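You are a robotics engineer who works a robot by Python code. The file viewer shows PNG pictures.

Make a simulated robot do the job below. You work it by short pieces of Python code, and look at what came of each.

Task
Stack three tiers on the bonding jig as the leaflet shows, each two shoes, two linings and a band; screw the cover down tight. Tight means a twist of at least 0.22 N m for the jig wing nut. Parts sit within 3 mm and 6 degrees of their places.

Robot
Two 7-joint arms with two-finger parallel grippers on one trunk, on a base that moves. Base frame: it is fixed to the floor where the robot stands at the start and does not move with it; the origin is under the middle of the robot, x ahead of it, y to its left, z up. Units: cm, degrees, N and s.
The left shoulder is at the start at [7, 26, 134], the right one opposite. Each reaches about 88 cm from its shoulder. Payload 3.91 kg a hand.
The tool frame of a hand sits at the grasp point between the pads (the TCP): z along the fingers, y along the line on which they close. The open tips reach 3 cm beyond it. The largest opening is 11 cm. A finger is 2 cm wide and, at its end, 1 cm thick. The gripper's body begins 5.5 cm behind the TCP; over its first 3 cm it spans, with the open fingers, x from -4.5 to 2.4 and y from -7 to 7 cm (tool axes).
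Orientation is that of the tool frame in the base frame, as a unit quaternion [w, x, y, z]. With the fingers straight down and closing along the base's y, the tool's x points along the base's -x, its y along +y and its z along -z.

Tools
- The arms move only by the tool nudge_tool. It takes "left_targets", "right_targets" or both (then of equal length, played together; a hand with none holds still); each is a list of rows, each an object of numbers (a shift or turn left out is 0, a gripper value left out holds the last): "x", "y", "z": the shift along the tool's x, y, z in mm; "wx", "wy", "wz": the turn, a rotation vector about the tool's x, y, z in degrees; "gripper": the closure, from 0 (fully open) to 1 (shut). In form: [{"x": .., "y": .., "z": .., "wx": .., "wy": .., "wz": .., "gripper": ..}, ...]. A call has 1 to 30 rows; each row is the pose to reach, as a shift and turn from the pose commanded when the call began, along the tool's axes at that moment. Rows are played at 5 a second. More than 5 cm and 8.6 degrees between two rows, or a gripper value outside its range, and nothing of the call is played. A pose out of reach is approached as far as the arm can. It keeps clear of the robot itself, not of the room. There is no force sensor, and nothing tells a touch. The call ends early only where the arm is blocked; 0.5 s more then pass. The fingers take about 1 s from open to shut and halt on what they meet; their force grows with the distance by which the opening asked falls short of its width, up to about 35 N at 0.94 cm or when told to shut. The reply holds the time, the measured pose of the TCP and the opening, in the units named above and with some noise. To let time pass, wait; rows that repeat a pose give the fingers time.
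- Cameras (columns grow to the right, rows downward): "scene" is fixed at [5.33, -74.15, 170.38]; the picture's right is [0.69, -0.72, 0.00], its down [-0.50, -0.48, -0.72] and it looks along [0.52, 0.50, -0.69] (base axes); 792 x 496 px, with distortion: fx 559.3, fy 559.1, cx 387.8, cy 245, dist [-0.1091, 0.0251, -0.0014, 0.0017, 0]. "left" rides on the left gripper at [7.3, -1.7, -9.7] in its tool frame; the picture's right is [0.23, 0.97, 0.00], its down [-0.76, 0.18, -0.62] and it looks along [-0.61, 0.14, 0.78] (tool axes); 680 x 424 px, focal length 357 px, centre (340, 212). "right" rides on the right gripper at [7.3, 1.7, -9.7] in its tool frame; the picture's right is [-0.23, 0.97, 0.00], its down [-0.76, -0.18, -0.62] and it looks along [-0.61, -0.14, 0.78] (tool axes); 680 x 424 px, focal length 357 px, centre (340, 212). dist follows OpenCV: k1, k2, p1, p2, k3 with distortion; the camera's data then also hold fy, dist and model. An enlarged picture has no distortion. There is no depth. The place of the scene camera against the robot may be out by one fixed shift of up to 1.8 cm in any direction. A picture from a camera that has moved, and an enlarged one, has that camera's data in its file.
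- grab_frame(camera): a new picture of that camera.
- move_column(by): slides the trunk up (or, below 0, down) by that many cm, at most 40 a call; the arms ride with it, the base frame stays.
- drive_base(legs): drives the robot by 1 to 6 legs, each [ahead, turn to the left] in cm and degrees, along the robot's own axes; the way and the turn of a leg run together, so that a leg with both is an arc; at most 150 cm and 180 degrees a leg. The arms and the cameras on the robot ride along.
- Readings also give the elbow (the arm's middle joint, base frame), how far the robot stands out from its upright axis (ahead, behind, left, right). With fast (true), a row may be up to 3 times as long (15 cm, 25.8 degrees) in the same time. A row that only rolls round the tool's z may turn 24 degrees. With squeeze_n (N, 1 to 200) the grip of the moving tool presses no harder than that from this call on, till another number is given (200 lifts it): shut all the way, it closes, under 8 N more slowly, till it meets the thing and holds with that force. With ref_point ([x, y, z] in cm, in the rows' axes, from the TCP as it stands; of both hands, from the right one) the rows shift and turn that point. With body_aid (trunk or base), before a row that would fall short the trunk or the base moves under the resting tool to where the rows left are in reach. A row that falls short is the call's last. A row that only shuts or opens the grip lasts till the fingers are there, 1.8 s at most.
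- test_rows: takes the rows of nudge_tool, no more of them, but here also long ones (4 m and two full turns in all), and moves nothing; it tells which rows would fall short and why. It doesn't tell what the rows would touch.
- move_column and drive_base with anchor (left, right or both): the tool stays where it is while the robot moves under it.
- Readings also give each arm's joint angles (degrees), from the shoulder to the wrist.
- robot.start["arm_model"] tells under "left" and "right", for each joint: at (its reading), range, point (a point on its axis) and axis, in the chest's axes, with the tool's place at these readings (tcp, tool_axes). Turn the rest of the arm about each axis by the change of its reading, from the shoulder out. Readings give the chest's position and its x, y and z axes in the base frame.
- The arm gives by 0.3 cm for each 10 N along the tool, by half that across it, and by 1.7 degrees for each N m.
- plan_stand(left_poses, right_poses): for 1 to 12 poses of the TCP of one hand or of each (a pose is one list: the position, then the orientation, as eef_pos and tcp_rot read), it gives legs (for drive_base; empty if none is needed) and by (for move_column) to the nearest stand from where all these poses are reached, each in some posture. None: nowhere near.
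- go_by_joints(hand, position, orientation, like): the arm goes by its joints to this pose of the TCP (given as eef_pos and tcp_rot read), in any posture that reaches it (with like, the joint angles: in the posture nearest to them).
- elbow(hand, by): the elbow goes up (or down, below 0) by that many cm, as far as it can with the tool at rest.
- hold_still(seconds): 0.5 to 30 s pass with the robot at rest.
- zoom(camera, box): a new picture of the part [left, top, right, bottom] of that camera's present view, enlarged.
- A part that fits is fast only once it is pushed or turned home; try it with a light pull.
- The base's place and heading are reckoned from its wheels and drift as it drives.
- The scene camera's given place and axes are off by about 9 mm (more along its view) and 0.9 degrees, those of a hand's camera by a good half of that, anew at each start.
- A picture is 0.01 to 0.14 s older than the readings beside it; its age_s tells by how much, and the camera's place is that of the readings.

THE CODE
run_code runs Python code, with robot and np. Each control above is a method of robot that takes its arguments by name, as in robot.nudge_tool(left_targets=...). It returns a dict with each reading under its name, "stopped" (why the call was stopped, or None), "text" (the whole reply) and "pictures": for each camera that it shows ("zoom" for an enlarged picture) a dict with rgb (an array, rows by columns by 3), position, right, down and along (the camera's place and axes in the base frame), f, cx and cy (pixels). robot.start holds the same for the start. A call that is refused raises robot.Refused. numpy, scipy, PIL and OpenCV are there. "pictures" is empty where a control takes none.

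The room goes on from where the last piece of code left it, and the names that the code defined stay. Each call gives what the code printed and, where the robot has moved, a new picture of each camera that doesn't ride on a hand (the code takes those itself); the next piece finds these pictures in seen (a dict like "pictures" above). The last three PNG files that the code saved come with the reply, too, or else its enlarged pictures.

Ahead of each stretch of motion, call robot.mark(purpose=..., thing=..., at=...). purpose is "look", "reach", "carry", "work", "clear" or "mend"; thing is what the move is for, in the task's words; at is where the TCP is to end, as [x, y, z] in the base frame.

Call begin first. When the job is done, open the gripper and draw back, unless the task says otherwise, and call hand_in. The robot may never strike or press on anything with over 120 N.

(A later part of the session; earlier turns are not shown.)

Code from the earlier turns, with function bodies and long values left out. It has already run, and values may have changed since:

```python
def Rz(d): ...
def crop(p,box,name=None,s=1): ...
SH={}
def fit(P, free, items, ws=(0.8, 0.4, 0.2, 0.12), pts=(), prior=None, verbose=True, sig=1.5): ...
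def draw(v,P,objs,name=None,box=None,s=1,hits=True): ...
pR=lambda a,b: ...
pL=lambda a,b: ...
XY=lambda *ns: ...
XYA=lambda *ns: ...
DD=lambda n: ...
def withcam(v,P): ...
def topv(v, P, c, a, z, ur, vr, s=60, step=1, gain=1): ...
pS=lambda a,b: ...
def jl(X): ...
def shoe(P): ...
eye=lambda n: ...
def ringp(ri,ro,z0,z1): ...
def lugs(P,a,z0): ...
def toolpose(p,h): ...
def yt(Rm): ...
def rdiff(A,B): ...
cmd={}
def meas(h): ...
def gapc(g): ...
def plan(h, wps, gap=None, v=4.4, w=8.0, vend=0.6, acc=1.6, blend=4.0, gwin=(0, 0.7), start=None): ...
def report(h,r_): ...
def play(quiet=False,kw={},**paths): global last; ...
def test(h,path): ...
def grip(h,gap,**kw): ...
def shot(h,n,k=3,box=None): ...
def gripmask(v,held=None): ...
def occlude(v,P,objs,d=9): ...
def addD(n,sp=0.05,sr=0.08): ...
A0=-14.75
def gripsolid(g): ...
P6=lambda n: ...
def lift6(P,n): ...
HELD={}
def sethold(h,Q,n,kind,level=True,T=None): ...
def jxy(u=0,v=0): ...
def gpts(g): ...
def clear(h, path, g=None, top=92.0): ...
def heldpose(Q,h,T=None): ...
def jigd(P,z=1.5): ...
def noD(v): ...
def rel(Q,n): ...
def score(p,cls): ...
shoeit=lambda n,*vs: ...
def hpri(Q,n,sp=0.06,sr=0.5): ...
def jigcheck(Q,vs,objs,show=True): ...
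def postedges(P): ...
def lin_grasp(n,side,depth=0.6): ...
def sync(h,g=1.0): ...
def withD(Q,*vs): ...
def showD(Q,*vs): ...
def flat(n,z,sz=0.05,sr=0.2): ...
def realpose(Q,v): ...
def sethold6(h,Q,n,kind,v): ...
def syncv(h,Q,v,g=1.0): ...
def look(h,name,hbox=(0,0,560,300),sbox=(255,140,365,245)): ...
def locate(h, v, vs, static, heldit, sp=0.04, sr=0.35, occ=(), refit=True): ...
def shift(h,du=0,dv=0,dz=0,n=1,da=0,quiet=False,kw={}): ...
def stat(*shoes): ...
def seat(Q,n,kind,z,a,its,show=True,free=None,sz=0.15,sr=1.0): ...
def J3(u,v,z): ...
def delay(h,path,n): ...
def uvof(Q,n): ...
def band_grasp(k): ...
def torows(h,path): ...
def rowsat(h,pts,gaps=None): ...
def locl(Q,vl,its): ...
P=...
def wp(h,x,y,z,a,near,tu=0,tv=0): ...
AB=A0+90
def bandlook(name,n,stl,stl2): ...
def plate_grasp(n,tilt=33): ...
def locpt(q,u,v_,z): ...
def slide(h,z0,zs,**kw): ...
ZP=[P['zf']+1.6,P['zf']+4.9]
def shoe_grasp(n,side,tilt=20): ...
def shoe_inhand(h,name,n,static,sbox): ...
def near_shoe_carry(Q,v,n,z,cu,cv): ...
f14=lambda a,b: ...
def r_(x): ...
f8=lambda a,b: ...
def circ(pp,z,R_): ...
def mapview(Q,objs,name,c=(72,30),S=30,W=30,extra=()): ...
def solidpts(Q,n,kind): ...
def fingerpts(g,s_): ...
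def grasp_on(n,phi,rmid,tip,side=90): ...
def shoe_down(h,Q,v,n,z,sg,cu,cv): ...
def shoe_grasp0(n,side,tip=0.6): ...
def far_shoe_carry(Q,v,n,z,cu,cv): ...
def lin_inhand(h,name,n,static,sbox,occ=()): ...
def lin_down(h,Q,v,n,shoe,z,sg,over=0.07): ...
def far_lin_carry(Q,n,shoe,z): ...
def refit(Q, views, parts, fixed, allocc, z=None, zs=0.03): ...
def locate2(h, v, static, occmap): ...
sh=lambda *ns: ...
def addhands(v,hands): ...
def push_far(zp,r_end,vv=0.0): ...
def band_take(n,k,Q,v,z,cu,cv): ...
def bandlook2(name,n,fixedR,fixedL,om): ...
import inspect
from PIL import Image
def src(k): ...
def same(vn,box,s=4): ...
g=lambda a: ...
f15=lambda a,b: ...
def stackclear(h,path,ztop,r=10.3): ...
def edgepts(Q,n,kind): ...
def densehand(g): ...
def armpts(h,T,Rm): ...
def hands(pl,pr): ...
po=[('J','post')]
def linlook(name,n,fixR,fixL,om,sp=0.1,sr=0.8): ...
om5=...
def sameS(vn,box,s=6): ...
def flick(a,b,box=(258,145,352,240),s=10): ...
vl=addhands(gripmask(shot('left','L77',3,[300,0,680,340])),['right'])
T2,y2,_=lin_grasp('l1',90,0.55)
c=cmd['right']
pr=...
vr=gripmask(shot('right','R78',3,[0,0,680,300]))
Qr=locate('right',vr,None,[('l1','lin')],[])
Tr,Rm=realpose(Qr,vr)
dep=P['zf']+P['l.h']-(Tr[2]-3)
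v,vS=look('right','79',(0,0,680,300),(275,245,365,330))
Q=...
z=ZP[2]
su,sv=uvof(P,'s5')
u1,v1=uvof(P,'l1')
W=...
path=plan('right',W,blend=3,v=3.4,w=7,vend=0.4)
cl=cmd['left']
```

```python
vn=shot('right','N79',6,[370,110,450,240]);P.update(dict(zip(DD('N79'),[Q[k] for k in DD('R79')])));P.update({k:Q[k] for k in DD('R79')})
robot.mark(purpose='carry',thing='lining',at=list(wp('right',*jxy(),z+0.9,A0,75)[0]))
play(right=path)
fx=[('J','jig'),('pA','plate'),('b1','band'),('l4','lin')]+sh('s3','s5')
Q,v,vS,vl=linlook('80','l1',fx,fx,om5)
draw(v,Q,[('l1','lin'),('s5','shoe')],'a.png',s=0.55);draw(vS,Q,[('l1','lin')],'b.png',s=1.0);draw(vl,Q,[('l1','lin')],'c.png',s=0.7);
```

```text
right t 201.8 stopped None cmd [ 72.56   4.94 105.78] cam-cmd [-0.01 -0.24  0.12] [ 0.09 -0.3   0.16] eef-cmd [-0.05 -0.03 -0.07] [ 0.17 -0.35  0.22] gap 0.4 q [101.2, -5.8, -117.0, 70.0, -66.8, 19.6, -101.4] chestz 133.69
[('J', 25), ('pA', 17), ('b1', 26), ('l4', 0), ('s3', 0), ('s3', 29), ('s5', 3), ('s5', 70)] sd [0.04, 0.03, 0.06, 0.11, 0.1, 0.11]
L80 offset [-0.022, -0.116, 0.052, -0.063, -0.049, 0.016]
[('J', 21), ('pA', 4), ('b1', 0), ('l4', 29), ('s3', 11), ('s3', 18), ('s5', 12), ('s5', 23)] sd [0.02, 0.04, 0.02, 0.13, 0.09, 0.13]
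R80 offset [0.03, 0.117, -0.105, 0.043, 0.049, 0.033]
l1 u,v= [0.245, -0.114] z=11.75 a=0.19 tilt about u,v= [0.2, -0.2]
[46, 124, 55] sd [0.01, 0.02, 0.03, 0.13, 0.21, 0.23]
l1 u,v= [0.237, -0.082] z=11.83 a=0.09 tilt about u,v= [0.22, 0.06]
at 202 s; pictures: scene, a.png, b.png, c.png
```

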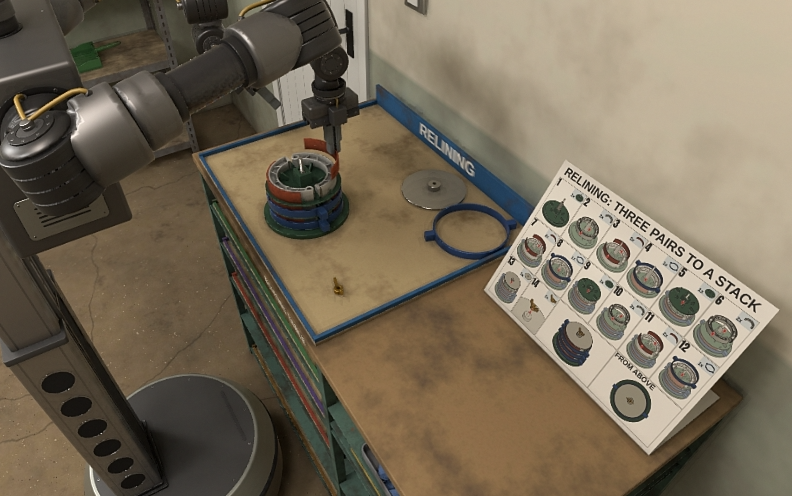

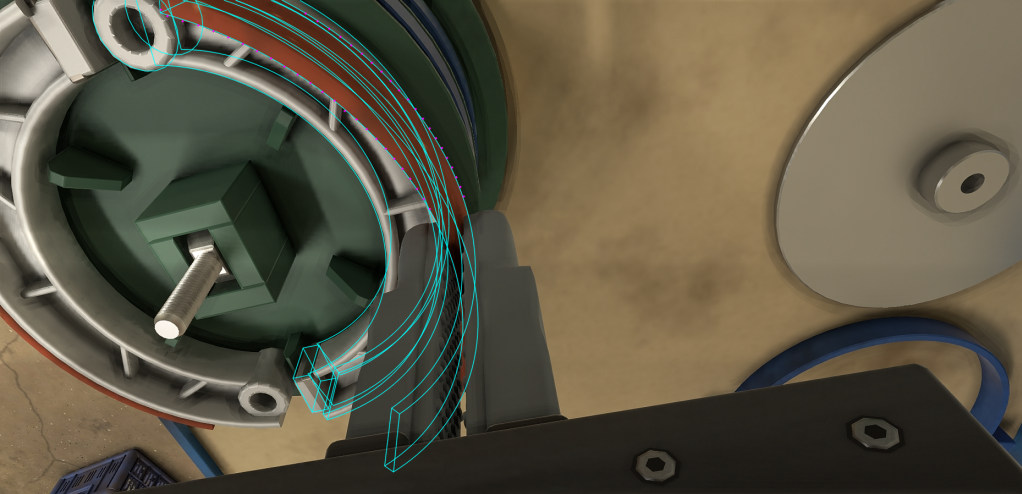

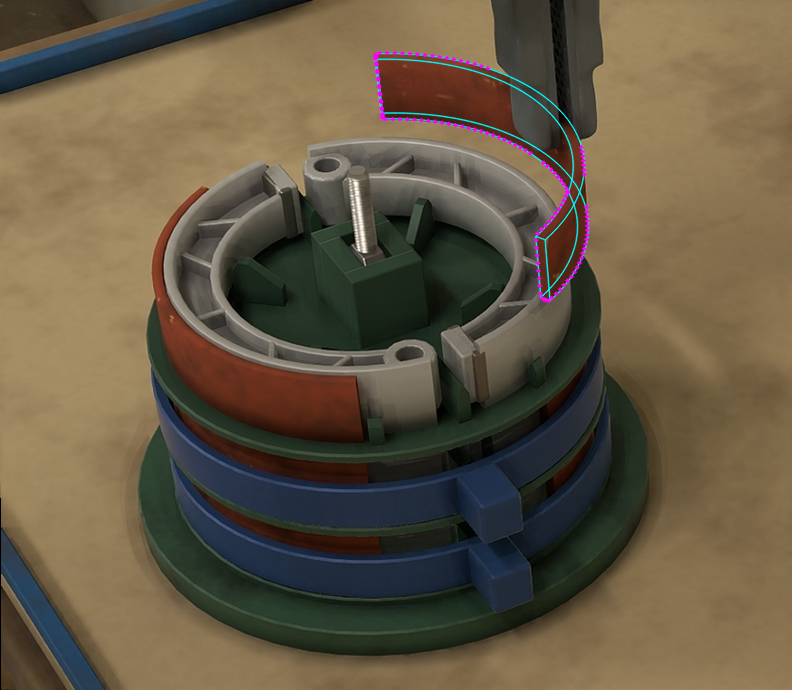

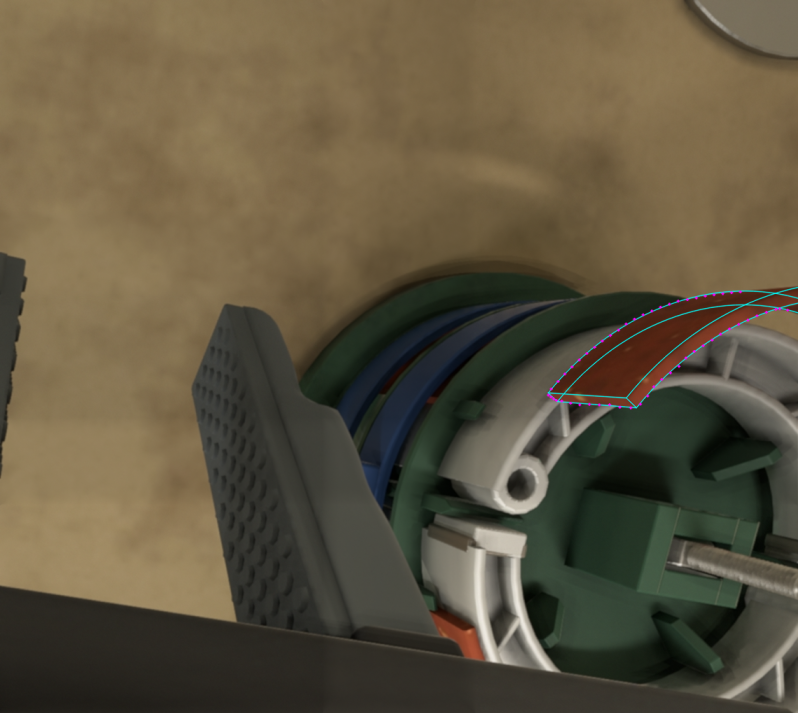

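```python
lin_down('right',Q,v,'l1','s5',ZP[2]+0.15,1,0.13)
Q,v,vS,vl=linlook('81','l1',fx,fx,om5)
T,Rm=realpose(Q,v);print('real-cmd',T-cmd['right']['T'],'tips above plate',T[2]-3-ZP[2])
crop(v['p'],[0,0,1100,900],'a.png',0.6);crop(vS['p'],[0,0,2000,2000],'b.png',1.0);crop(vl['p'],[400,300,1200,1020],'c.png',0.9);
```

```text
right real-cmd [ 0.02 -0.12  0.02] [ 0.14 -0.25  0.19]
bottom above plate 0.97
right t 202.9 stopped None cmd [ 72.12   5.04 103.47] cam-cmd [ 0.05 -0.04  0.17] [ 0.09 -0.12  0.13] eef-cmd [ 0.09 -0.01 -0.03] [ 0.01 -0.15  0.12] gap 0.4 q [98.9, -6.0, -117.8, 70.2, -65.5, 17.3, -100.7] chestz 133.69
[('J', 23), ('pA', 18), ('b1', 27), ('l4', 0), ('s3', 0), ('s3', 28), ('s5', 0), ('s5', 65)] sd [0.04, 0.04, 0.06, 0.11, 0.1, 0.12]
L81 offset [-0.004, -0.096, 0.051, -0.059, -0.013, 0.017]
[('J', 22), ('pA', 2), ('b1', 0), ('l4', 13), ('s3', 0), ('s3', 22), ('s5', 0), ('s5', 15)] sd [0.03, 0.03, 0.02, 0.14, 0.1, 0.14]
R81 offset [0.036, 0.038, -0.155, -0.028, -0.039, -0.05]
l1 u,v= [-0.156, 0.03] z=9.48 a=0.08 tilt about u,v= [0.1, -0.13]
[46, 78, 60] sd [0.01, 0.02, 0.03, 0.15, 0.26, 0.23]
l1 u,v= [-0.123, 0.046] z=9.49 a=0.14 tilt about u,v= [0.22, -0.49]
real-cmd [0.09 0.   0.01] tips above plate 3.071357017182038
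at 203 s; pictures: scene, a.png, b.png, c.png
```

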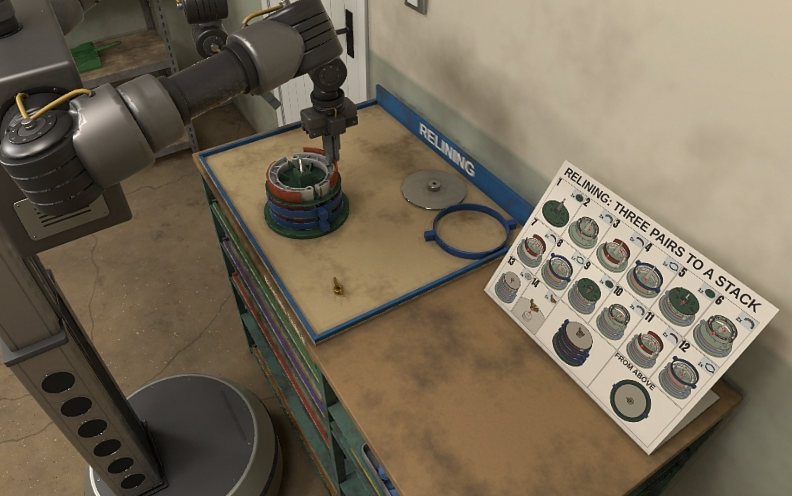

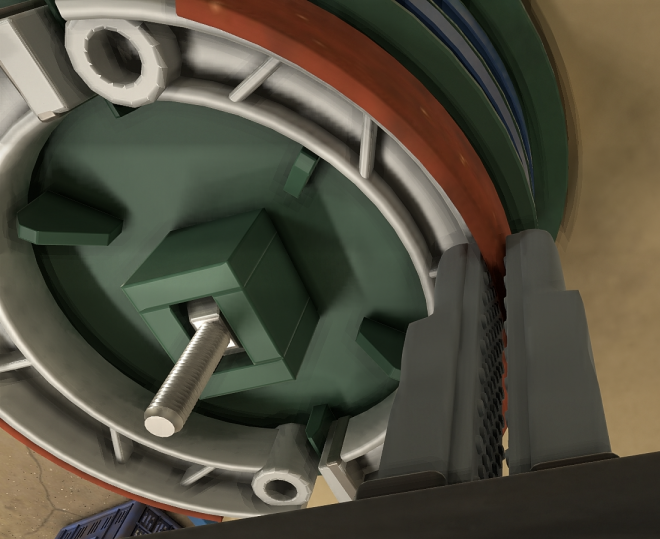

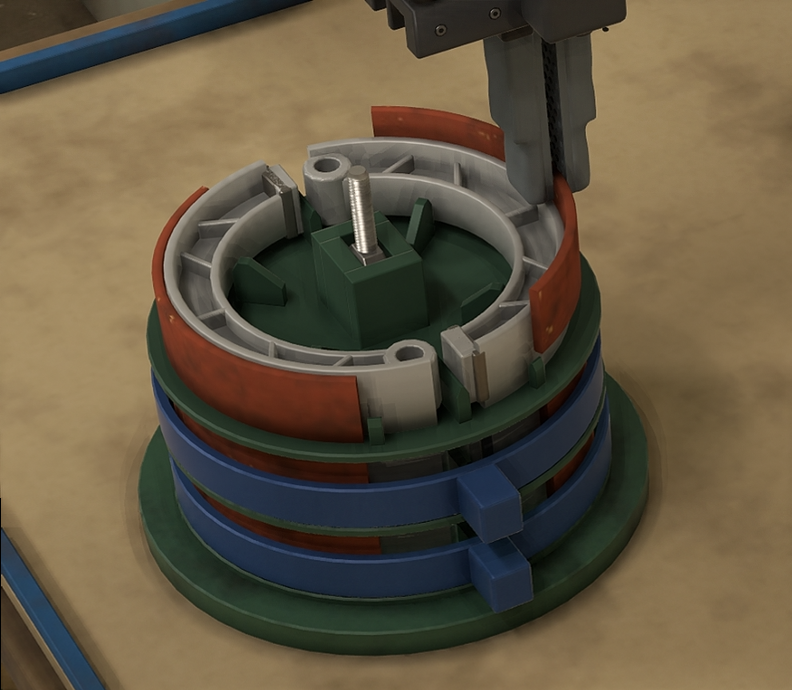

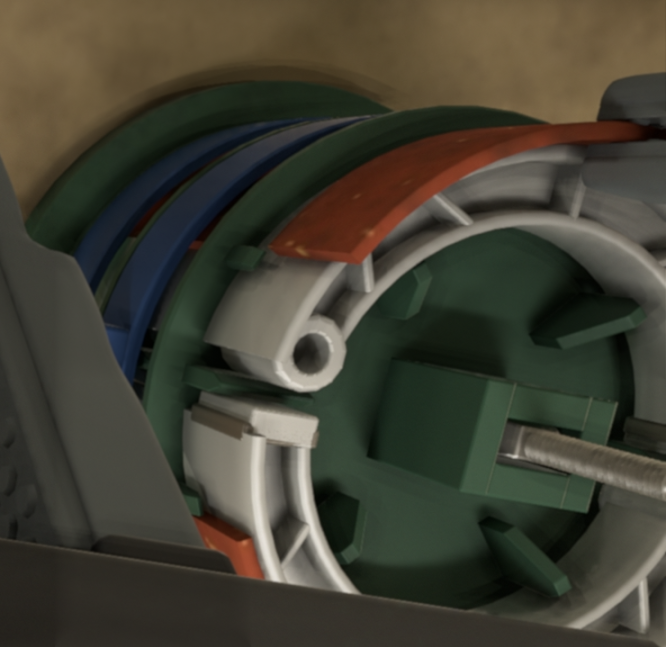

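```python
shift('right',0,0,-0.12,quiet=True)
robot.mark(purpose='clear',thing='lining',at=list(cmd['right']['T']))
grip('right',1.0);HELD.pop('right')
def seatlook(name,parts,om):
    v,vS=look('right',name,(0,0,680,300),(250,130,365,245));vl=addhands(gripmask(shot('left','L'+name,3,[300,0,680,340])),['right'])
    Q=refit(dict(P),[v,vS,vl],parts,[('J','jig'),('b1','band'),('b2','band')],om,ZP[2],0.03);return Q,v,vS,vl
P.update({'l1.x':jxy(-0.05,0.03)[0],'l1.y':jxy(-0.05,0.03)[1],'l1.z':ZP[2],'l1.a':A0,'l1.rx':0,'l1.ry':0})
om5.update({'l1':po+[('s5','shoe')],'s5':po+[('l1','lin')],'pA':po+[('s3','shoe'),('s5','shoe'),('l4','lin'),('l1','lin')]})
om6=dict(om5);om6['l1']=[];om6['s5']=po
Q,v,vS,vl=seatlook('82',[('s3','shoe'),('s5','shoe'),('l4','lin'),('l1','lin'),('pA','plate')],om6)
crop(v['p'],[0,0,1100,900],'a.png',0.6);crop(vS['p'],[0,0,2000,2000],'b.png',1.0);crop(vl['p'],[400,300,1200,1020],'c.png',0.9);
```

```text
right t 204.5 stopped None cmd [ 72.12   5.04 103.35] cam-cmd [-0.17  0.13  0.07] [-0.27 -0.04  0.16] eef-cmd [-0.08  0.28 -0.03] [-0.2   0.12  0.28] gap 0.96 q [98.8, -6.4, -117.9, 70.0, -65.7, 17.5, -100.7] chestz 133.69
R82 offset [0.054, 0.022, -0.085, -0.075, 0.07, -0.036]
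L82 offset [-0.021, -0.098, 0.012, -0.161, 0.01, 0.047]
126 s3 u,v= [0.015, 0.102] z=8.39 a=0.28 tilt about u,v= [0.07, 0.05]
184 s5 u,v= [-0.077, 0.04] z=8.38 a=0.45 tilt about u,v= [0.06, -0.04]
154 l4 u,v= [0.049, 0.1] z=8.37 a=0.04 tilt about u,v= [-0.05, 0.02]
174 l1 u,v= [-0.106, 0.027] z=8.37 a=0.13 tilt about u,v= [0.09, -0.21]
98 pA u,v= [-0.096, -0.038] z=8.03 a=-0.00 tilt about u,v= [0.04, -0.0]
at 205 s; pictures: scene, a.png, b.png, c.png
```

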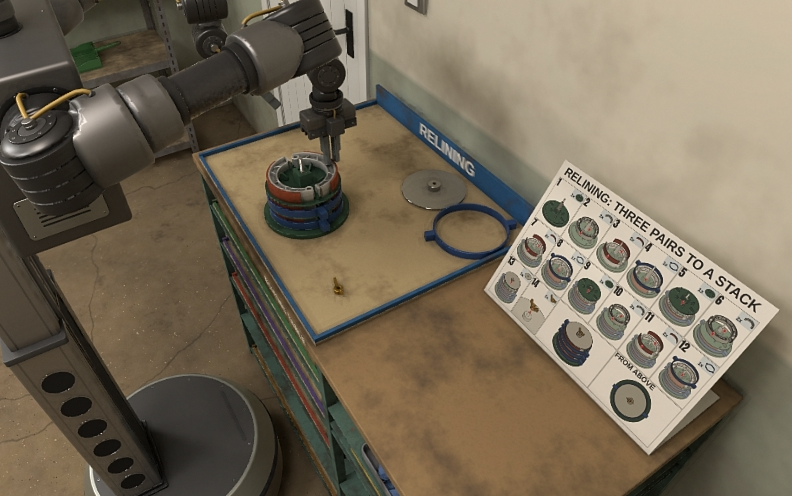

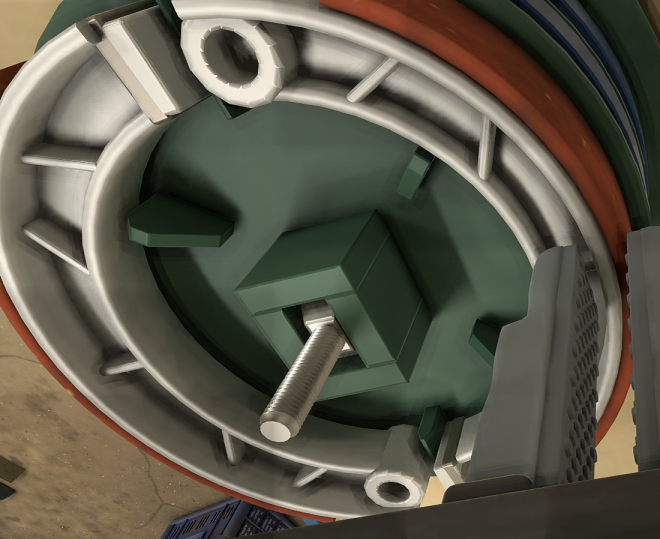

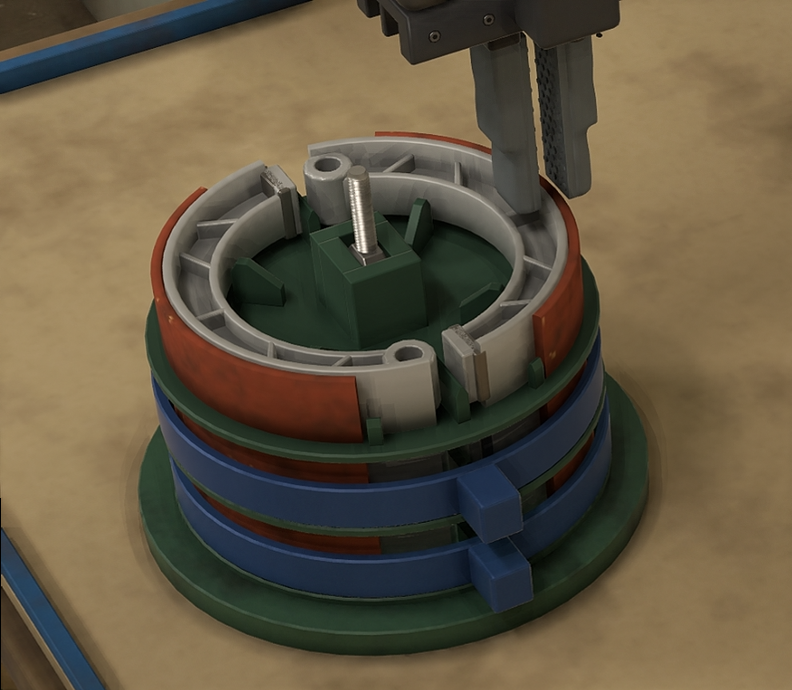

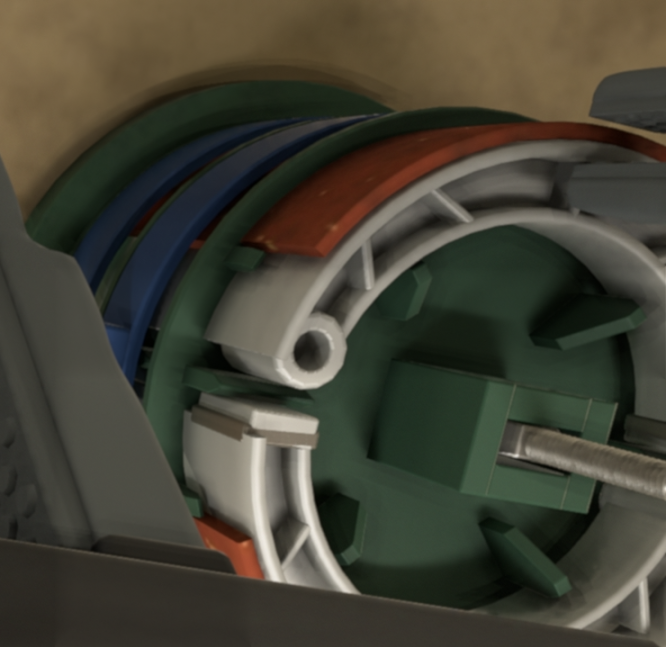

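```python
for n in('s3','s5','l4','l1','pA'):
    for k in P6(n):P[k]=Q[k]
Q82,v82=Q,v
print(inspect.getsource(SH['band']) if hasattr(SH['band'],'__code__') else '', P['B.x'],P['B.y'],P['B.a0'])
vB=addhands(shot('scene','S83',6,[395,160,535,275]),['left','right'])
Q=dict(P);Q.update({'b0.x':P['B.x'],'b0.y':P['B.y'],'b0.z':P['zf'],'b0.a':P['B.a0'],'b0.rx':0,'b0.ry':0})
Q=fit(Q,XYA('b0'),[(vB,'b0','band')],ws=(0.4,0.2,0.1))
Qc=fit(Q,XY('cv'),[(vB,'cv','cover')],ws=(0.4,0.2,0.1));print(P['cv.x'],P['cv.y'])
draw(vB,Q,[('b0','band'),('cv','cover')],'a.png',s=1.3);
```

```text
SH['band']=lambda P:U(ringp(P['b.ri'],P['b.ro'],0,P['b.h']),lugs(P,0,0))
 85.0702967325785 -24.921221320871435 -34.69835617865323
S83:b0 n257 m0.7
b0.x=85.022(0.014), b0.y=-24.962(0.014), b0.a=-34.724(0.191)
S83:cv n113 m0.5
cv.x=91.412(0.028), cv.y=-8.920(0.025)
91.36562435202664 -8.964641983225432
at 205 s; pictures: a.png
```

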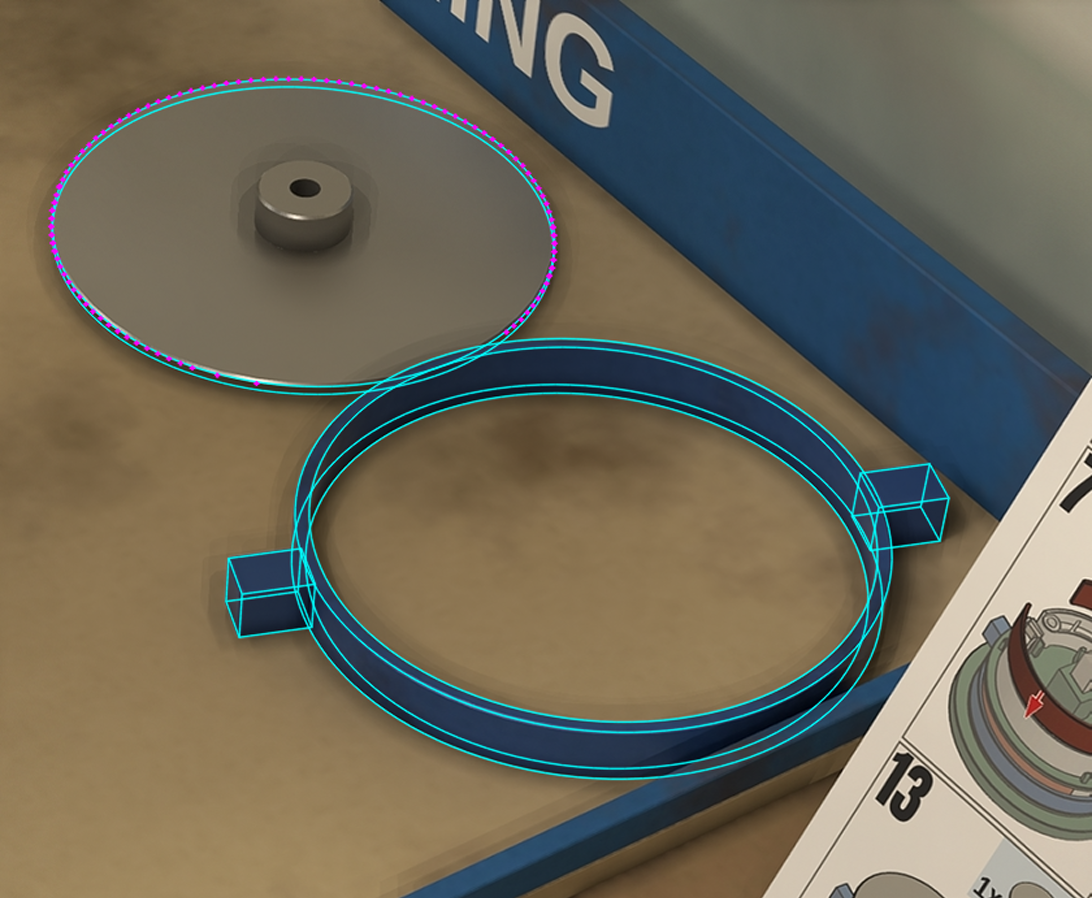

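```python
for k in P6('b0'):P[k]=Q[k]
syncv('right',Q82,v82,0.3)
a=P['b0.a'];TB=np.array([P['b0.x'],P['b0.y'],P['zf']+0.3+3])+Rz(a)@[-9.5,0,0];c=cmd['right'];print(TB)
path=plan('right',[(c['T']+Rz(A0)@[0.5,0,2.5],c['yaw'],0),(J3(13,-9,105),35,0),(TB+[0,1,6.5],a+12,0),(TB+[0,0,3],a,0),(TB,a,0)],gap=2.9,blend=2.5,gwin=(0.3,0.7),vend=0.35);clear('right',path);test('right',path)
cl=cmd['left'];hands([(cl['T'],cl['R'])],path)
test('right',plan('right',[(TB,a,0),(J3(8,-16,108),20,0),(J3(0,-9.5,109),75,0),(J3(0,-9.5,100.7),75,0)]))
Image.fromarray(np.zeros((8,8,3),np.uint8)).save('x.png')
```

```text
right real-cmd [-0.11  0.15 -0.01] [-0.35  0.03  0.12]
[ 77.21 -19.55  92.35]
hand-post [5.3, 6.4, 7.6, 9.0, 10.0, 11.3, 12.3, 13.1, 14.3, 15.6, 17.1, 18.8, 20.5, 22.1, 22.8, 23.2, 23.2, 23.2]
hand z [101.8, 102.7, 102.6, 102.4, 102.2, 102.1, 101.6, 100.7, 99.9, 99.1, 98.3, 97.4, 96.6, 95.5, 93.8, 91.9, 90.2, 89.3]
18 rows: every row is in reach
hand-hand [9.2, 11.1, 14.0, 16.6, 18.4, 20.3, 22.3, 24.3, 26.0, 27.7, 29.6, 31.5, 33.4, 34.8, 35.4, 35.8, 35.9, 35.9]
31 rows: every row is in reach
at 205 s; pictures: scene, x.png
```

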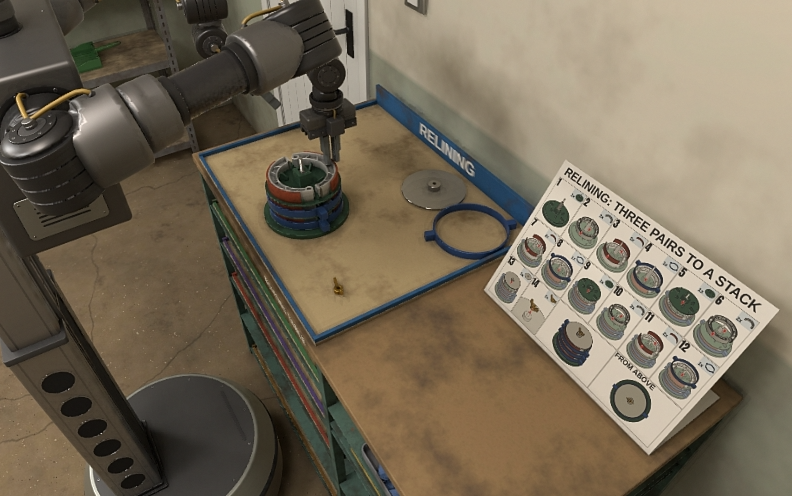

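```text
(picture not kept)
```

```python
robot.mark(purpose='reach',thing='band',at=list(TB))
play(right=path)
v,vS=look('right','84',(0,0,680,300),(405,175,530,275))
Q=locate2('right',v,[('b0','band'),('cv','cover')],{});T,Rm=realpose(Q,v)
print('real-cmd',T-cmd['right']['T'],rdiff(Rm,cmd['right']['R']),'in band frame',Rz(-P['b0.a'])@(T-[P['b0.x'],P['b0.y'],P['zf']+3]))
draw(v,Q,[('b0','band')],'a.png',s=0.55);
```

```text
right t 208.6 stopped None cmd [ 77.21 -19.55  92.35] cam-cmd [-0.07  0.06  0.02] [ 0.1   0.27 -0.08] eef-cmd [ 0.06  0.06 -0.13] [0.18 0.18 0.17] gap 2.89 q [79.6, 1.2, -121.9, 20.9, -67.1, 25.2, -41.3] chestz 133.64
[('b0', 95), ('cv', 20)] sd [0.02, 0.02, 0.04, 0.11, 0.14, 0.07]
R84 offset [-0.025, -0.046, 0.106, -0.108, -0.102, -0.067]
real-cmd [-0.1   0.01  0.12] [-0.01  0.16 -0.14] in band frame [-9.59 -0.05  0.42]
at 209 s; pictures: scene, a.png
```

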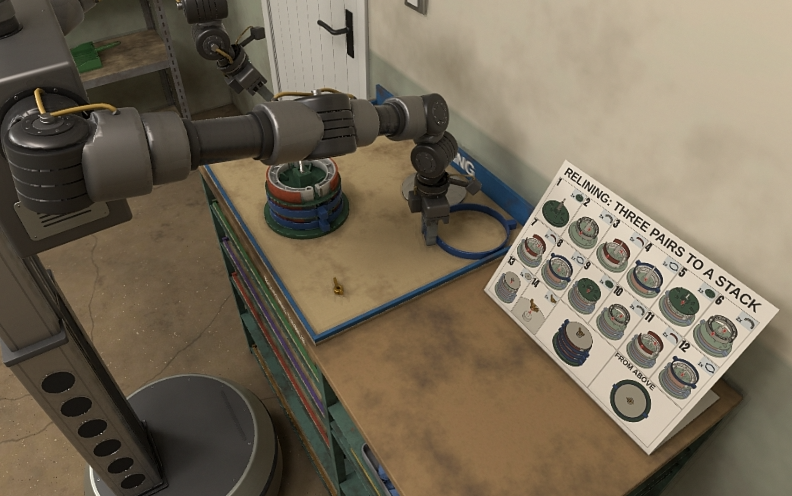

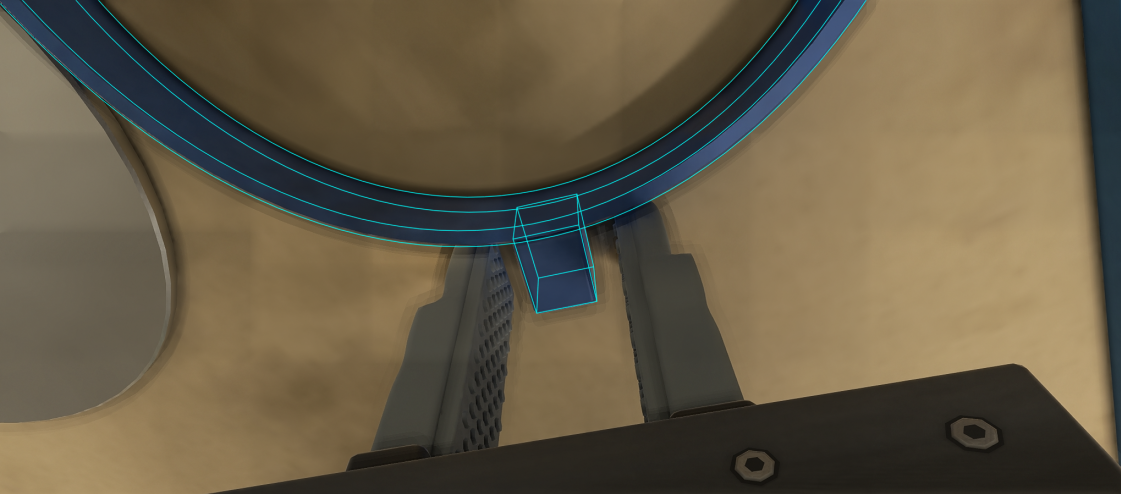

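```python
Q84=Q;grip('right',0)
v=gripmask(shot('right','R85',3,[0,0,680,300]));Q=withD(P,v);Q.update(dict(zip(DD('R85'),[Q84[k] for k in DD('R84')])))
Q=fit(Q,XYA('b0'),[(v,'b0','band')],ws=(0.3,0.15,0.1),prior={'b0.a':(yt(realpose(Q,v)[1])[0],0.3)});rel(Q,'b0');rel(P,'b0')
for k in P6('b0'):P[k]=Q[k]
sethold6('right',Q,'b0','band',v);syncv('right',Q,v,0.5);print(HELD['right']);a=Q['b0.a'];z=ZP[2];cu,cv=-0.03,0.06
W=[wp('right',Q['b0.x']-0.7,Q['b0.y']+0.7,97,a,a),wp('right',*jxy(18,-15),106,a+45,a+45),wp('right',*jxy(1,0),106,AB-8,67),wp('right',*jxy(cu,cv),z+6.5,AB,75,-3),wp('right',*jxy(cu,cv+0.08),z+3.8,AB,75,-3)]
path=plan('right',W,blend=4,v=3.3,w=6.0,vend=0.4);clear('right',path,1.6);test('right',path);stackclear('right',path,z+3.0)
cl=cmd['left'];hands([(cl['T'],cl['R'])],path)
draw(v,Q,[('b0','band')],'a.png',s=0.5);
```

```text
right t 209.4 stopped None cmd [ 77.21 -19.55  92.35] cam-cmd [-0.04  0.07 -0.01] [ 0.11  0.25 -0.08] eef-cmd [ 0.1   0.08 -0.16] [0.18 0.18 0.17] gap 1.54 q [79.6, 1.0, -122.5, 20.6, -66.9, 25.8, -41.2] chestz 133.62
R85:b0 n76 m1.3
b0.x=85.013(0.008), b0.y=-24.988(0.009), b0.a=-34.869(0.300)
b0 u,v= [27.494, -25.82] z=0.00 a=-20.12 tilt about u,v= [0.0, 0.0]
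b0 u,v= [27.496, -25.793] z=0.00 a=-19.97 tilt about u,v= [0.0, 0.0]
right real-cmd [-0.07  0.03  0.09] [ 0.    0.15 -0.15]
{'n': 'b0', 'kind': 'band', 'R': array([[ 1., -0., -0.],
       [-0., -1.,  0.],
       [-0., -0., -1.]]), 't': array([ 9.58, -0.02,  3.37])}
hand-post [23.0, 22.7, 22.6, 21.5, 20.4, 19.6, 19.0, 18.7, 18.7, 18.6, 17.9, 16.6, 15.2, 13.9, 12.7, 11.6, 10.5, 9.7, 8.9, 8.4, 8.2, 7.8, 7.5]
part-post [26.8, 26.4, 25.7, 24.6, 23.5, 21.8, 20.1, 18.4, 16.8, 15.0, 12.9, 10.6, 8.3, 6.0, 3.9, 2.5, 2.4, 3.6, 5.5, 6.9, 7.4, 7.0, 6.8]
part z [90.6, 93.6, 96.8, 98.6, 99.8, 101.0, 102.2, 103.4, 104.6, 105.6, 106.0, 106.0, 106.0, 106.0, 106.0, 106.0, 106.0, 106.0, 105.9, 105.3, 103.6, 101.6, 100.7]
23 rows: every row is in reach
part-stack [17.6, 17.3, 16.6, 15.5, 14.4, 12.6, 11.0, 9.5, 8.2, 7.2, 6.2, 5.6, 5.6, 5.6, 5.6, 5.6, 5.6, 5.6, 5.5, 4.9, 3.2, 1.2, 0.3]
hand-hand [35.7, 35.4, 34.7, 33.9, 33.2, 32.3, 31.6, 31.0, 29.9, 27.8, 25.5, 23.3, 21.0, 18.9, 16.8, 14.9, 13.0, 10.5, 8.5, 7.4, 7.6, 8.0, 8.3]
at 209 s; pictures: scene, a.png
```

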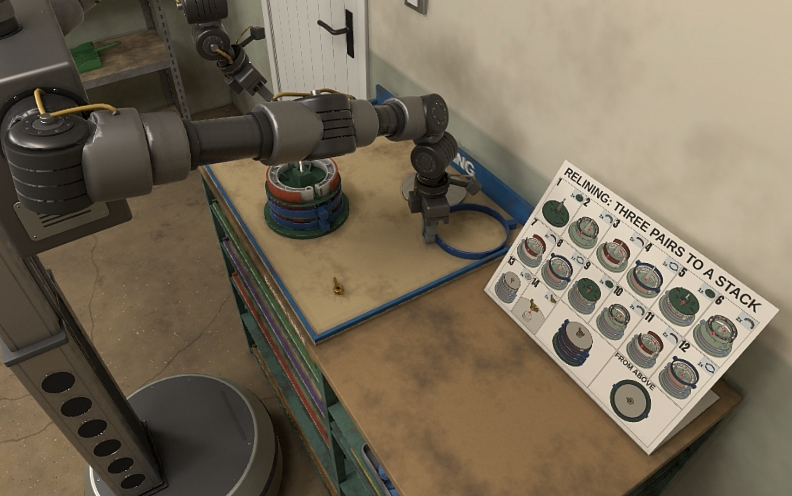

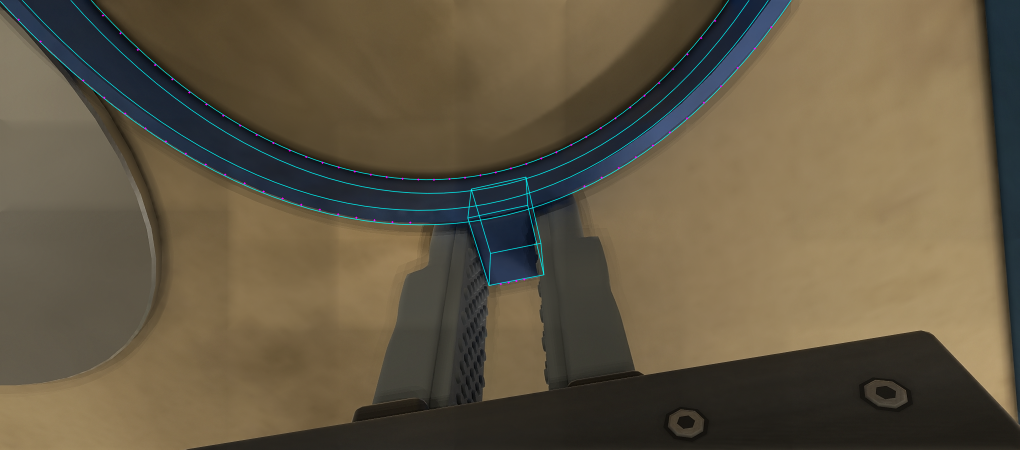

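```python
W[-1]=wp('right',*jxy(cu,cv+0.08),z+3.9,AB,75,-3);path=plan('right',W,blend=4,v=3.3,w=6.0,vend=0.4)
robot.mark(purpose='carry',thing='band',at=list(J3(0,-9.5,ZP[2]+3.3)))
play(right=path)
def bandlook3(name,n,fixedR,fixedL,om):
    v,vS=look('right',name,(0,0,680,280),(250,130,365,245));vl=addhands(gripmask(shot('left','L'+name,3,[300,0,680,340])),['right'])
    Ql=locate2('left',vl,fixedL,om);Q=locate2('right',v,fixedR,om);Q.update({k:Ql[k] for k in DD(vl['n'])})
    Q=fit(Q,P6(n),[(w,n,'band') for w in(v,vS,vl)],ws=(0.3,0.15,0.1),prior=hpri(Q,n,0.1,1),verbose=False);print([len(m[0]) for it,m in fit.M],'sd',np.round(list(fit.sd.values()),2).tolist());rel(Q,n)
    return Q,v,vS,vl
fx=[('J','jig'),('pA','plate'),('l4','lin'),('l1','lin')]+sh('s3','s5')
om7=dict(om6);om7['l1']=[('s5','shoe')];om7['l4']=[('s3','shoe')]
Q,v,vS,vl=bandlook3('86','b0',fx,fx,om7)
draw(v,Q,[('b0','band')],'a.png',s=0.55);draw(vS,Q,[('b0','band')],'b.png',s=1.1);draw(vl,Q,[('b0','band')],'c.png',s=0.7);
```

```text
right t 214.5 stopped None cmd [ 62.63  -1.95 105.2 ] cam-cmd [-0.02 -0.07  0.06] [ 0.04 -0.15 -0.05] eef-cmd [-0.02  0.   -0.24] [ 0.01 -0.16  0.12] gap 1.54 q [104.2, 8.8, -116.5, 102.2, -66.6, 8.7, -87.3] chestz 133.55
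[('J', 24), ('pA', 12), ('l4', 0), ('l1', 33), ('s3', 0), ('s3', 8), ('s5', 9), ('s5', 50)] sd [0.04, 0.05, 0.07, 0.11, 0.1, 0.12]
L86 offset [-0.027, -0.113, 0.071, -0.067, -0.064, 0.031]
[('J', 0), ('pA', 2), ('l4', 24), ('l1', 14), ('s3', 9), ('s3', 16), ('s5', 13), ('s5', 13)] sd [0.02, 0.02, 0.04, 0.14, 0.14, 0.1]
R86 offset [0.021, 0.089, -0.112, -0.001, -0.004, 0.005]
b0 u,v= [-0.02, 0.166] z=12.22 a=89.95 tilt about u,v= [-2.93, -0.14]
[71, 149, 63] sd [0.01, 0.01, 0.01, 0.16, 0.09, 0.12]
b0 u,v= [-0.005, 0.183] z=12.24 a=-89.88 tilt about u,v= [-3.29, -0.24]
at 215 s; pictures: scene, a.png, b.png, c.png
```

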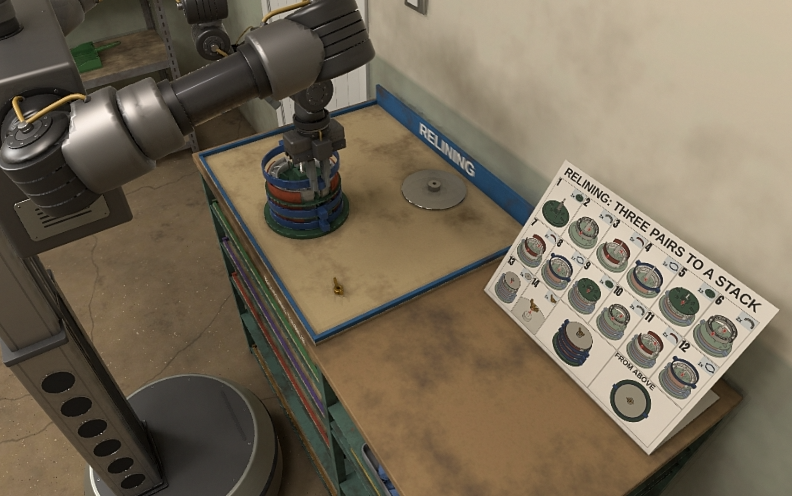

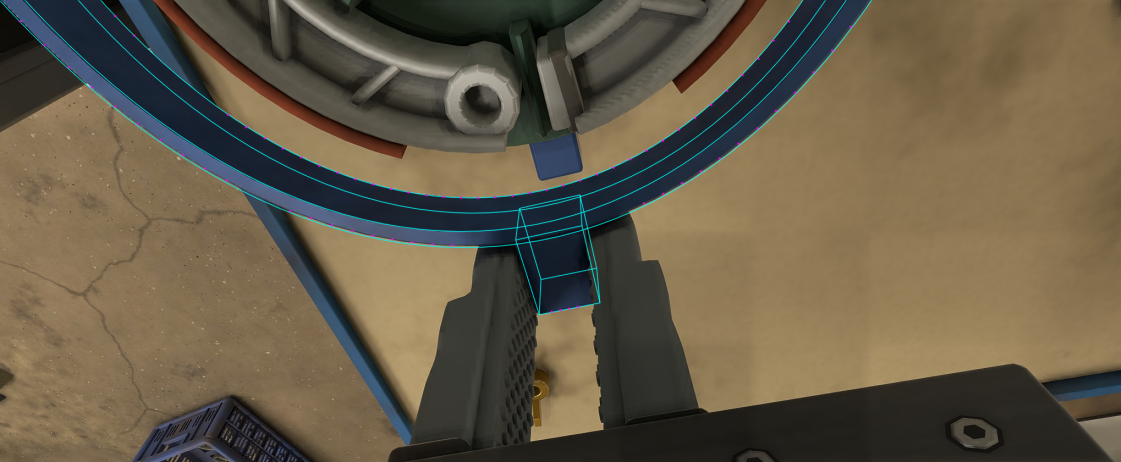

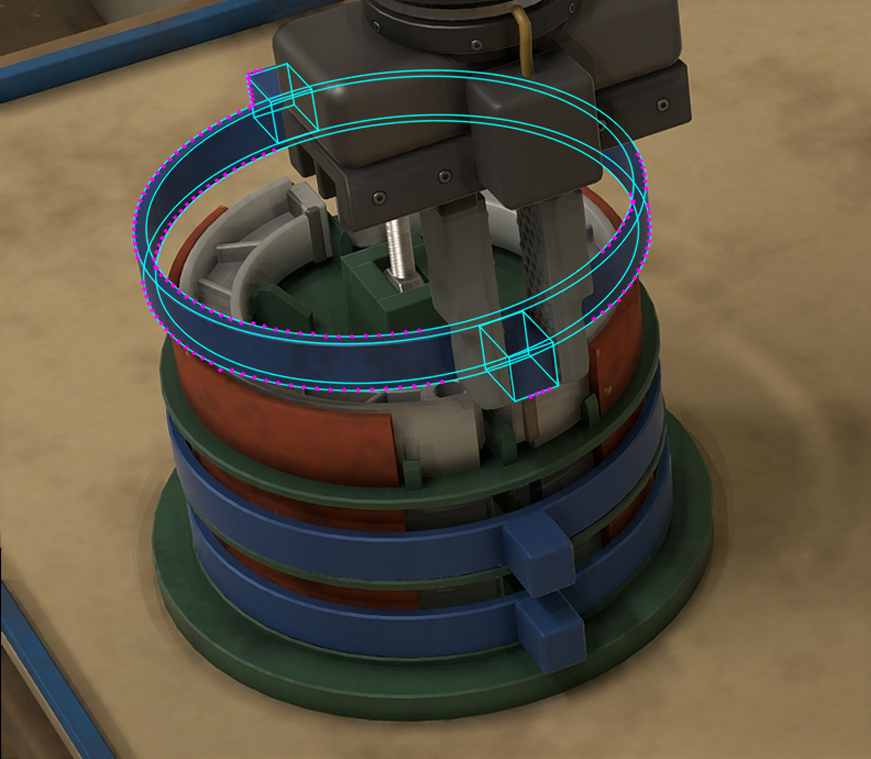

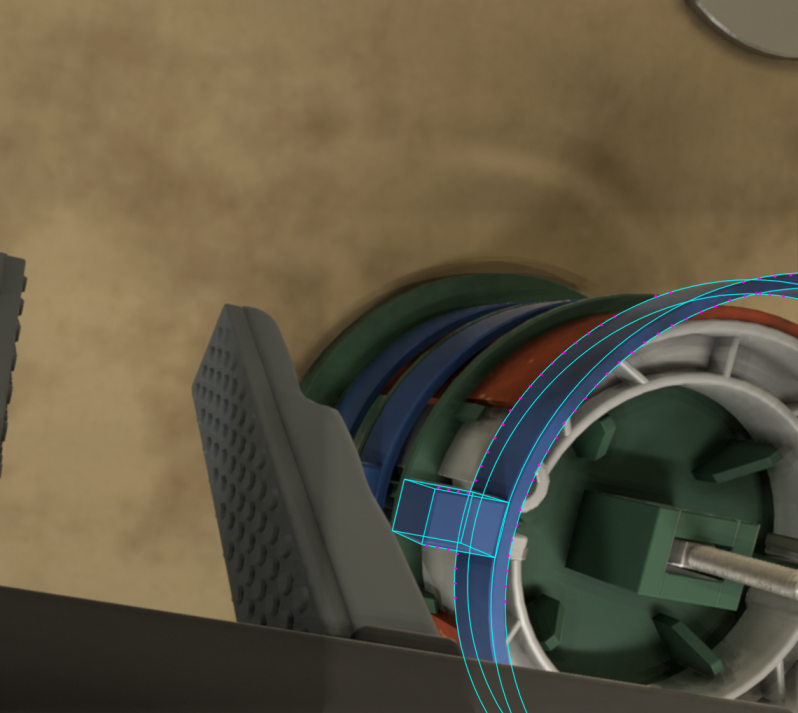

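```python
sethold6('right',Q,'b0','band',v);syncv('right',Q,v,0.7)
W=[wp('right',*jxy(cu,cv+0.1),z+3.1,AB,75,-3),wp('right',*jxy(cu,cv+0.1),z+2.7,AB,75,-3),wp('right',*jxy(cu,cv+0.02),z+2.25,AB,75,-2),wp('right',*jxy(cu,cv),z+1.55,AB,75,0)]
path=plan('right',W,v=0.42,w=1.0,vend=0.2,blend=0.2);print(len(path))
play(right=path)
Q=heldpose(P,'right')
for k in P6('b0'):P[k]=Q[k]
Q,v,vS,vl=bandlook3('87','b0',fx,fx,om7)
draw(v,Q,[],'a.png',s=0.5,hits=False);draw(vS,Q,[],'b.png',s=1.0,hits=False);draw(vl,Q,[],'c.png',s=0.6,hits=False);
```

```text
right real-cmd [-0.    0.02 -0.05] [ 0.04 -0.15 -0.05]
7
right t 217.0 stopped None cmd [ 62.52  -2.24 102.27] cam-cmd [-0.03 -0.07  0.05] [ 0.11  0.09 -0.02] eef-cmd [-0.01  0.09 -0.12] [ 0.09 -0.    0.22] gap 1.54 q [100.9, 10.9, -118.2, 102.2, -62.1, 5.2, -89.1] chestz 133.65
[('J', 23), ('pA', 6), ('l4', 0), ('l1', 16), ('s3', 0), ('s3', 16), ('s5', 16), ('s5', 49)] sd [0.04, 0.04, 0.06, 0.11, 0.09, 0.12]
L87 offset [-0.044, -0.028, 0.035, -0.054, -0.044, -0.004]
[('J', 0), ('pA', 2), ('l4', 0), ('l1', 0), ('s3', 1), ('s3', 13), ('s5', 0), ('s5', 18)] sd [0.02, 0.03, 0.1, 0.15, 0.15, 0.14]
R87 offset [0.016, 0.107, -0.041, -0.001, 0.017, 0.026]
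b0 u,v= [-0.063, 0.101] z=9.93 a=-89.99 tilt about u,v= [0.08, 0.14]
[48, 111, 59] sd [0.01, 0.01, 0.01, 0.21, 0.11, 0.14]
b0 u,v= [-0.085, 0.064] z=9.88 a=-89.98 tilt about u,v= [0.31, 0.13]
at 217 s; pictures: scene, a.png, b.png, c.png
```

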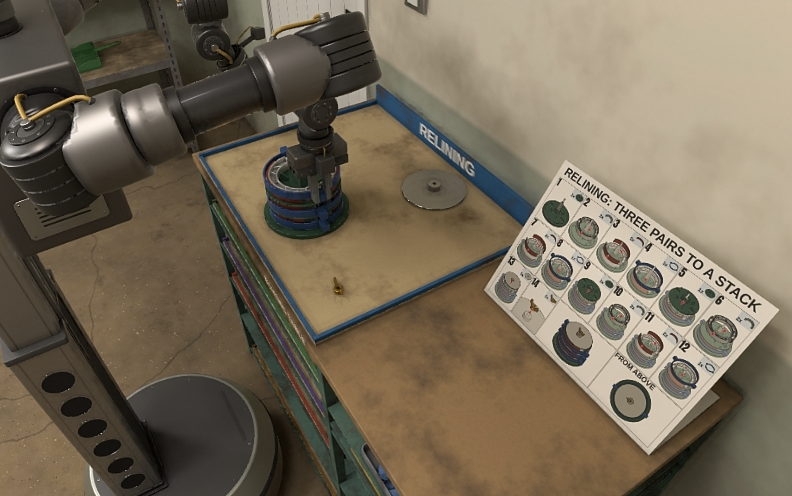

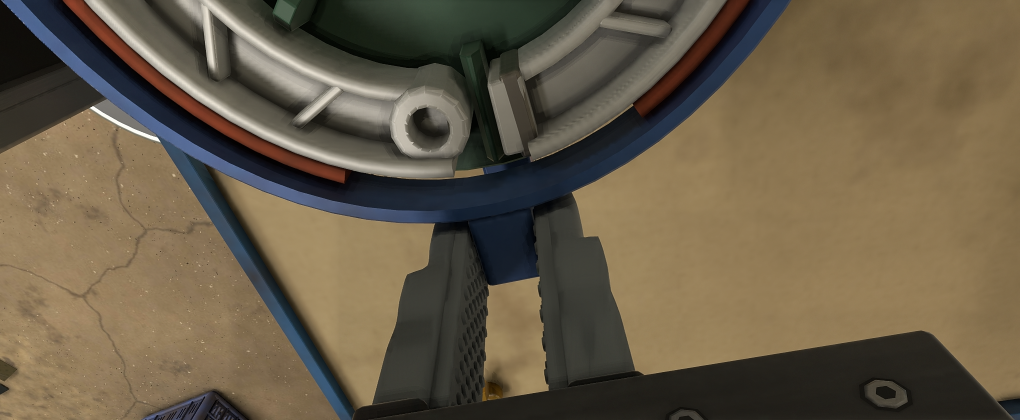

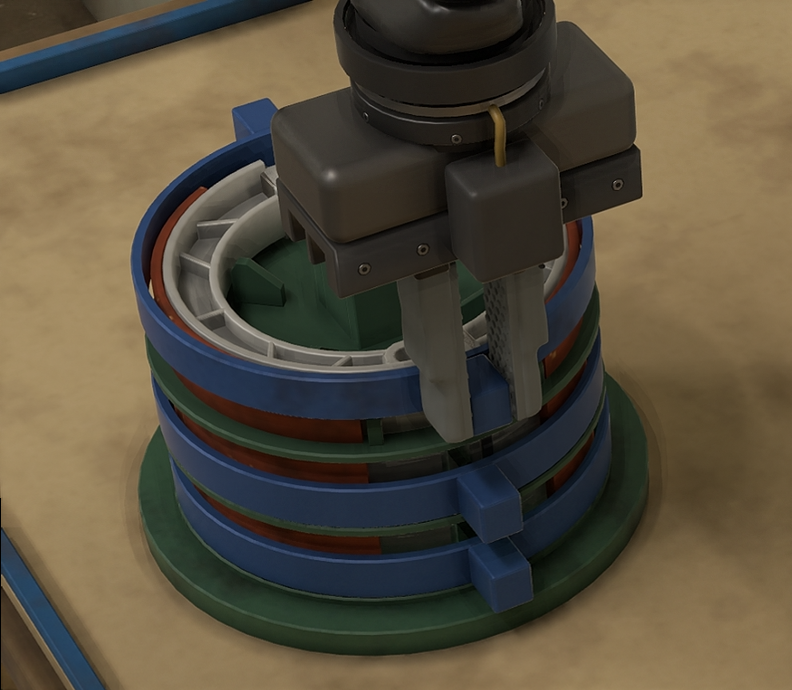

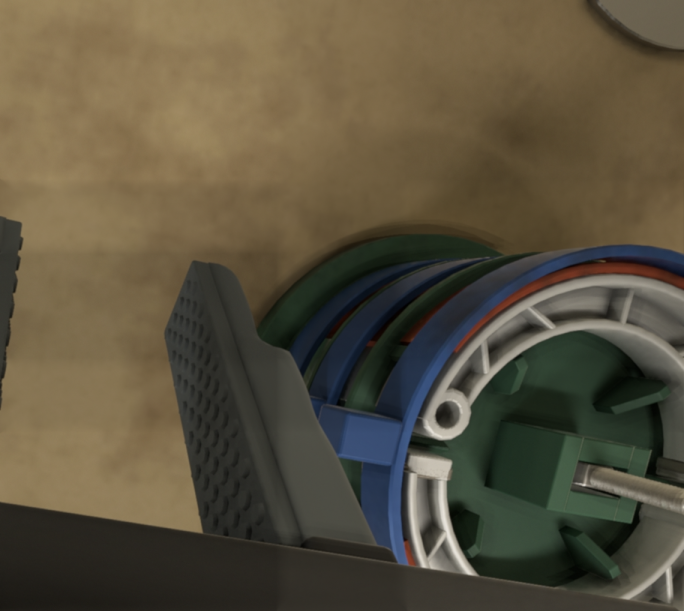

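```python
T0=cmd['right']['T'].copy();d=Rz(A0)@[0.04,-0.02,0]
play(right=rowsat('right',[T0+d+[0,0,-z_] for z_ in(0.35,0.7,1.05,1.33,1.55)]))
Q=heldpose(P,'right')
for k in P6('b0'):P[k]=Q[k]
Q,v,vS,vl=bandlook3('88','b0',fx,fx,om7)
draw(v,Q,[],'a.png',s=0.5,hits=False);draw(vS,Q,[],'b.png',s=1.0,hits=False);draw(vl,Q,[],'c.png',s=0.6,hits=False);
```

```text
right t 218.5 stopped None cmd [ 62.55  -2.27 100.72] cam-cmd [-0.08 -0.08  0.13] [ 0.1   0.08 -0.  ] eef-cmd [-0.02  0.08 -0.07] [ 0.09 -0.    0.22] gap 1.54 q [99.2, 10.7, -118.9, 101.1, -61.4, 3.9, -89.9] chestz 133.65
[('J', 25), ('pA', 1), ('l4', 0), ('l1', 0), ('s3', 0), ('s3', 19), ('s5', 2), ('s5', 46)] sd [0.05, 0.04, 0.06, 0.11, 0.1, 0.13]
L88 offset [-0.028, 0.004, 0.061, -0.05, -0.01, -0.009]
[('J', 0), ('pA', 0), ('l4', 4), ('l1', 0), ('s3', 0), ('s3', 17), ('s5', 0), ('s5', 17)] sd [0.02, 0.02, 0.05, 0.15, 0.15, 0.13]
R88 offset [0.056, 0.077, -0.107, -0.022, -0.001, -0.004]
b0 u,v= [-0.017, 0.036] z=8.39 a=89.99 tilt about u,v= [0.05, 0.1]
[23, 90, 52] sd [0.01, 0.01, 0.02, 0.24, 0.15, 0.21]
b0 u,v= [-0.048, 0.046] z=8.41 a=89.96 tilt about u,v= [0.44, 0.21]
at 219 s; pictures: scene, a.png, b.png, c.png
```

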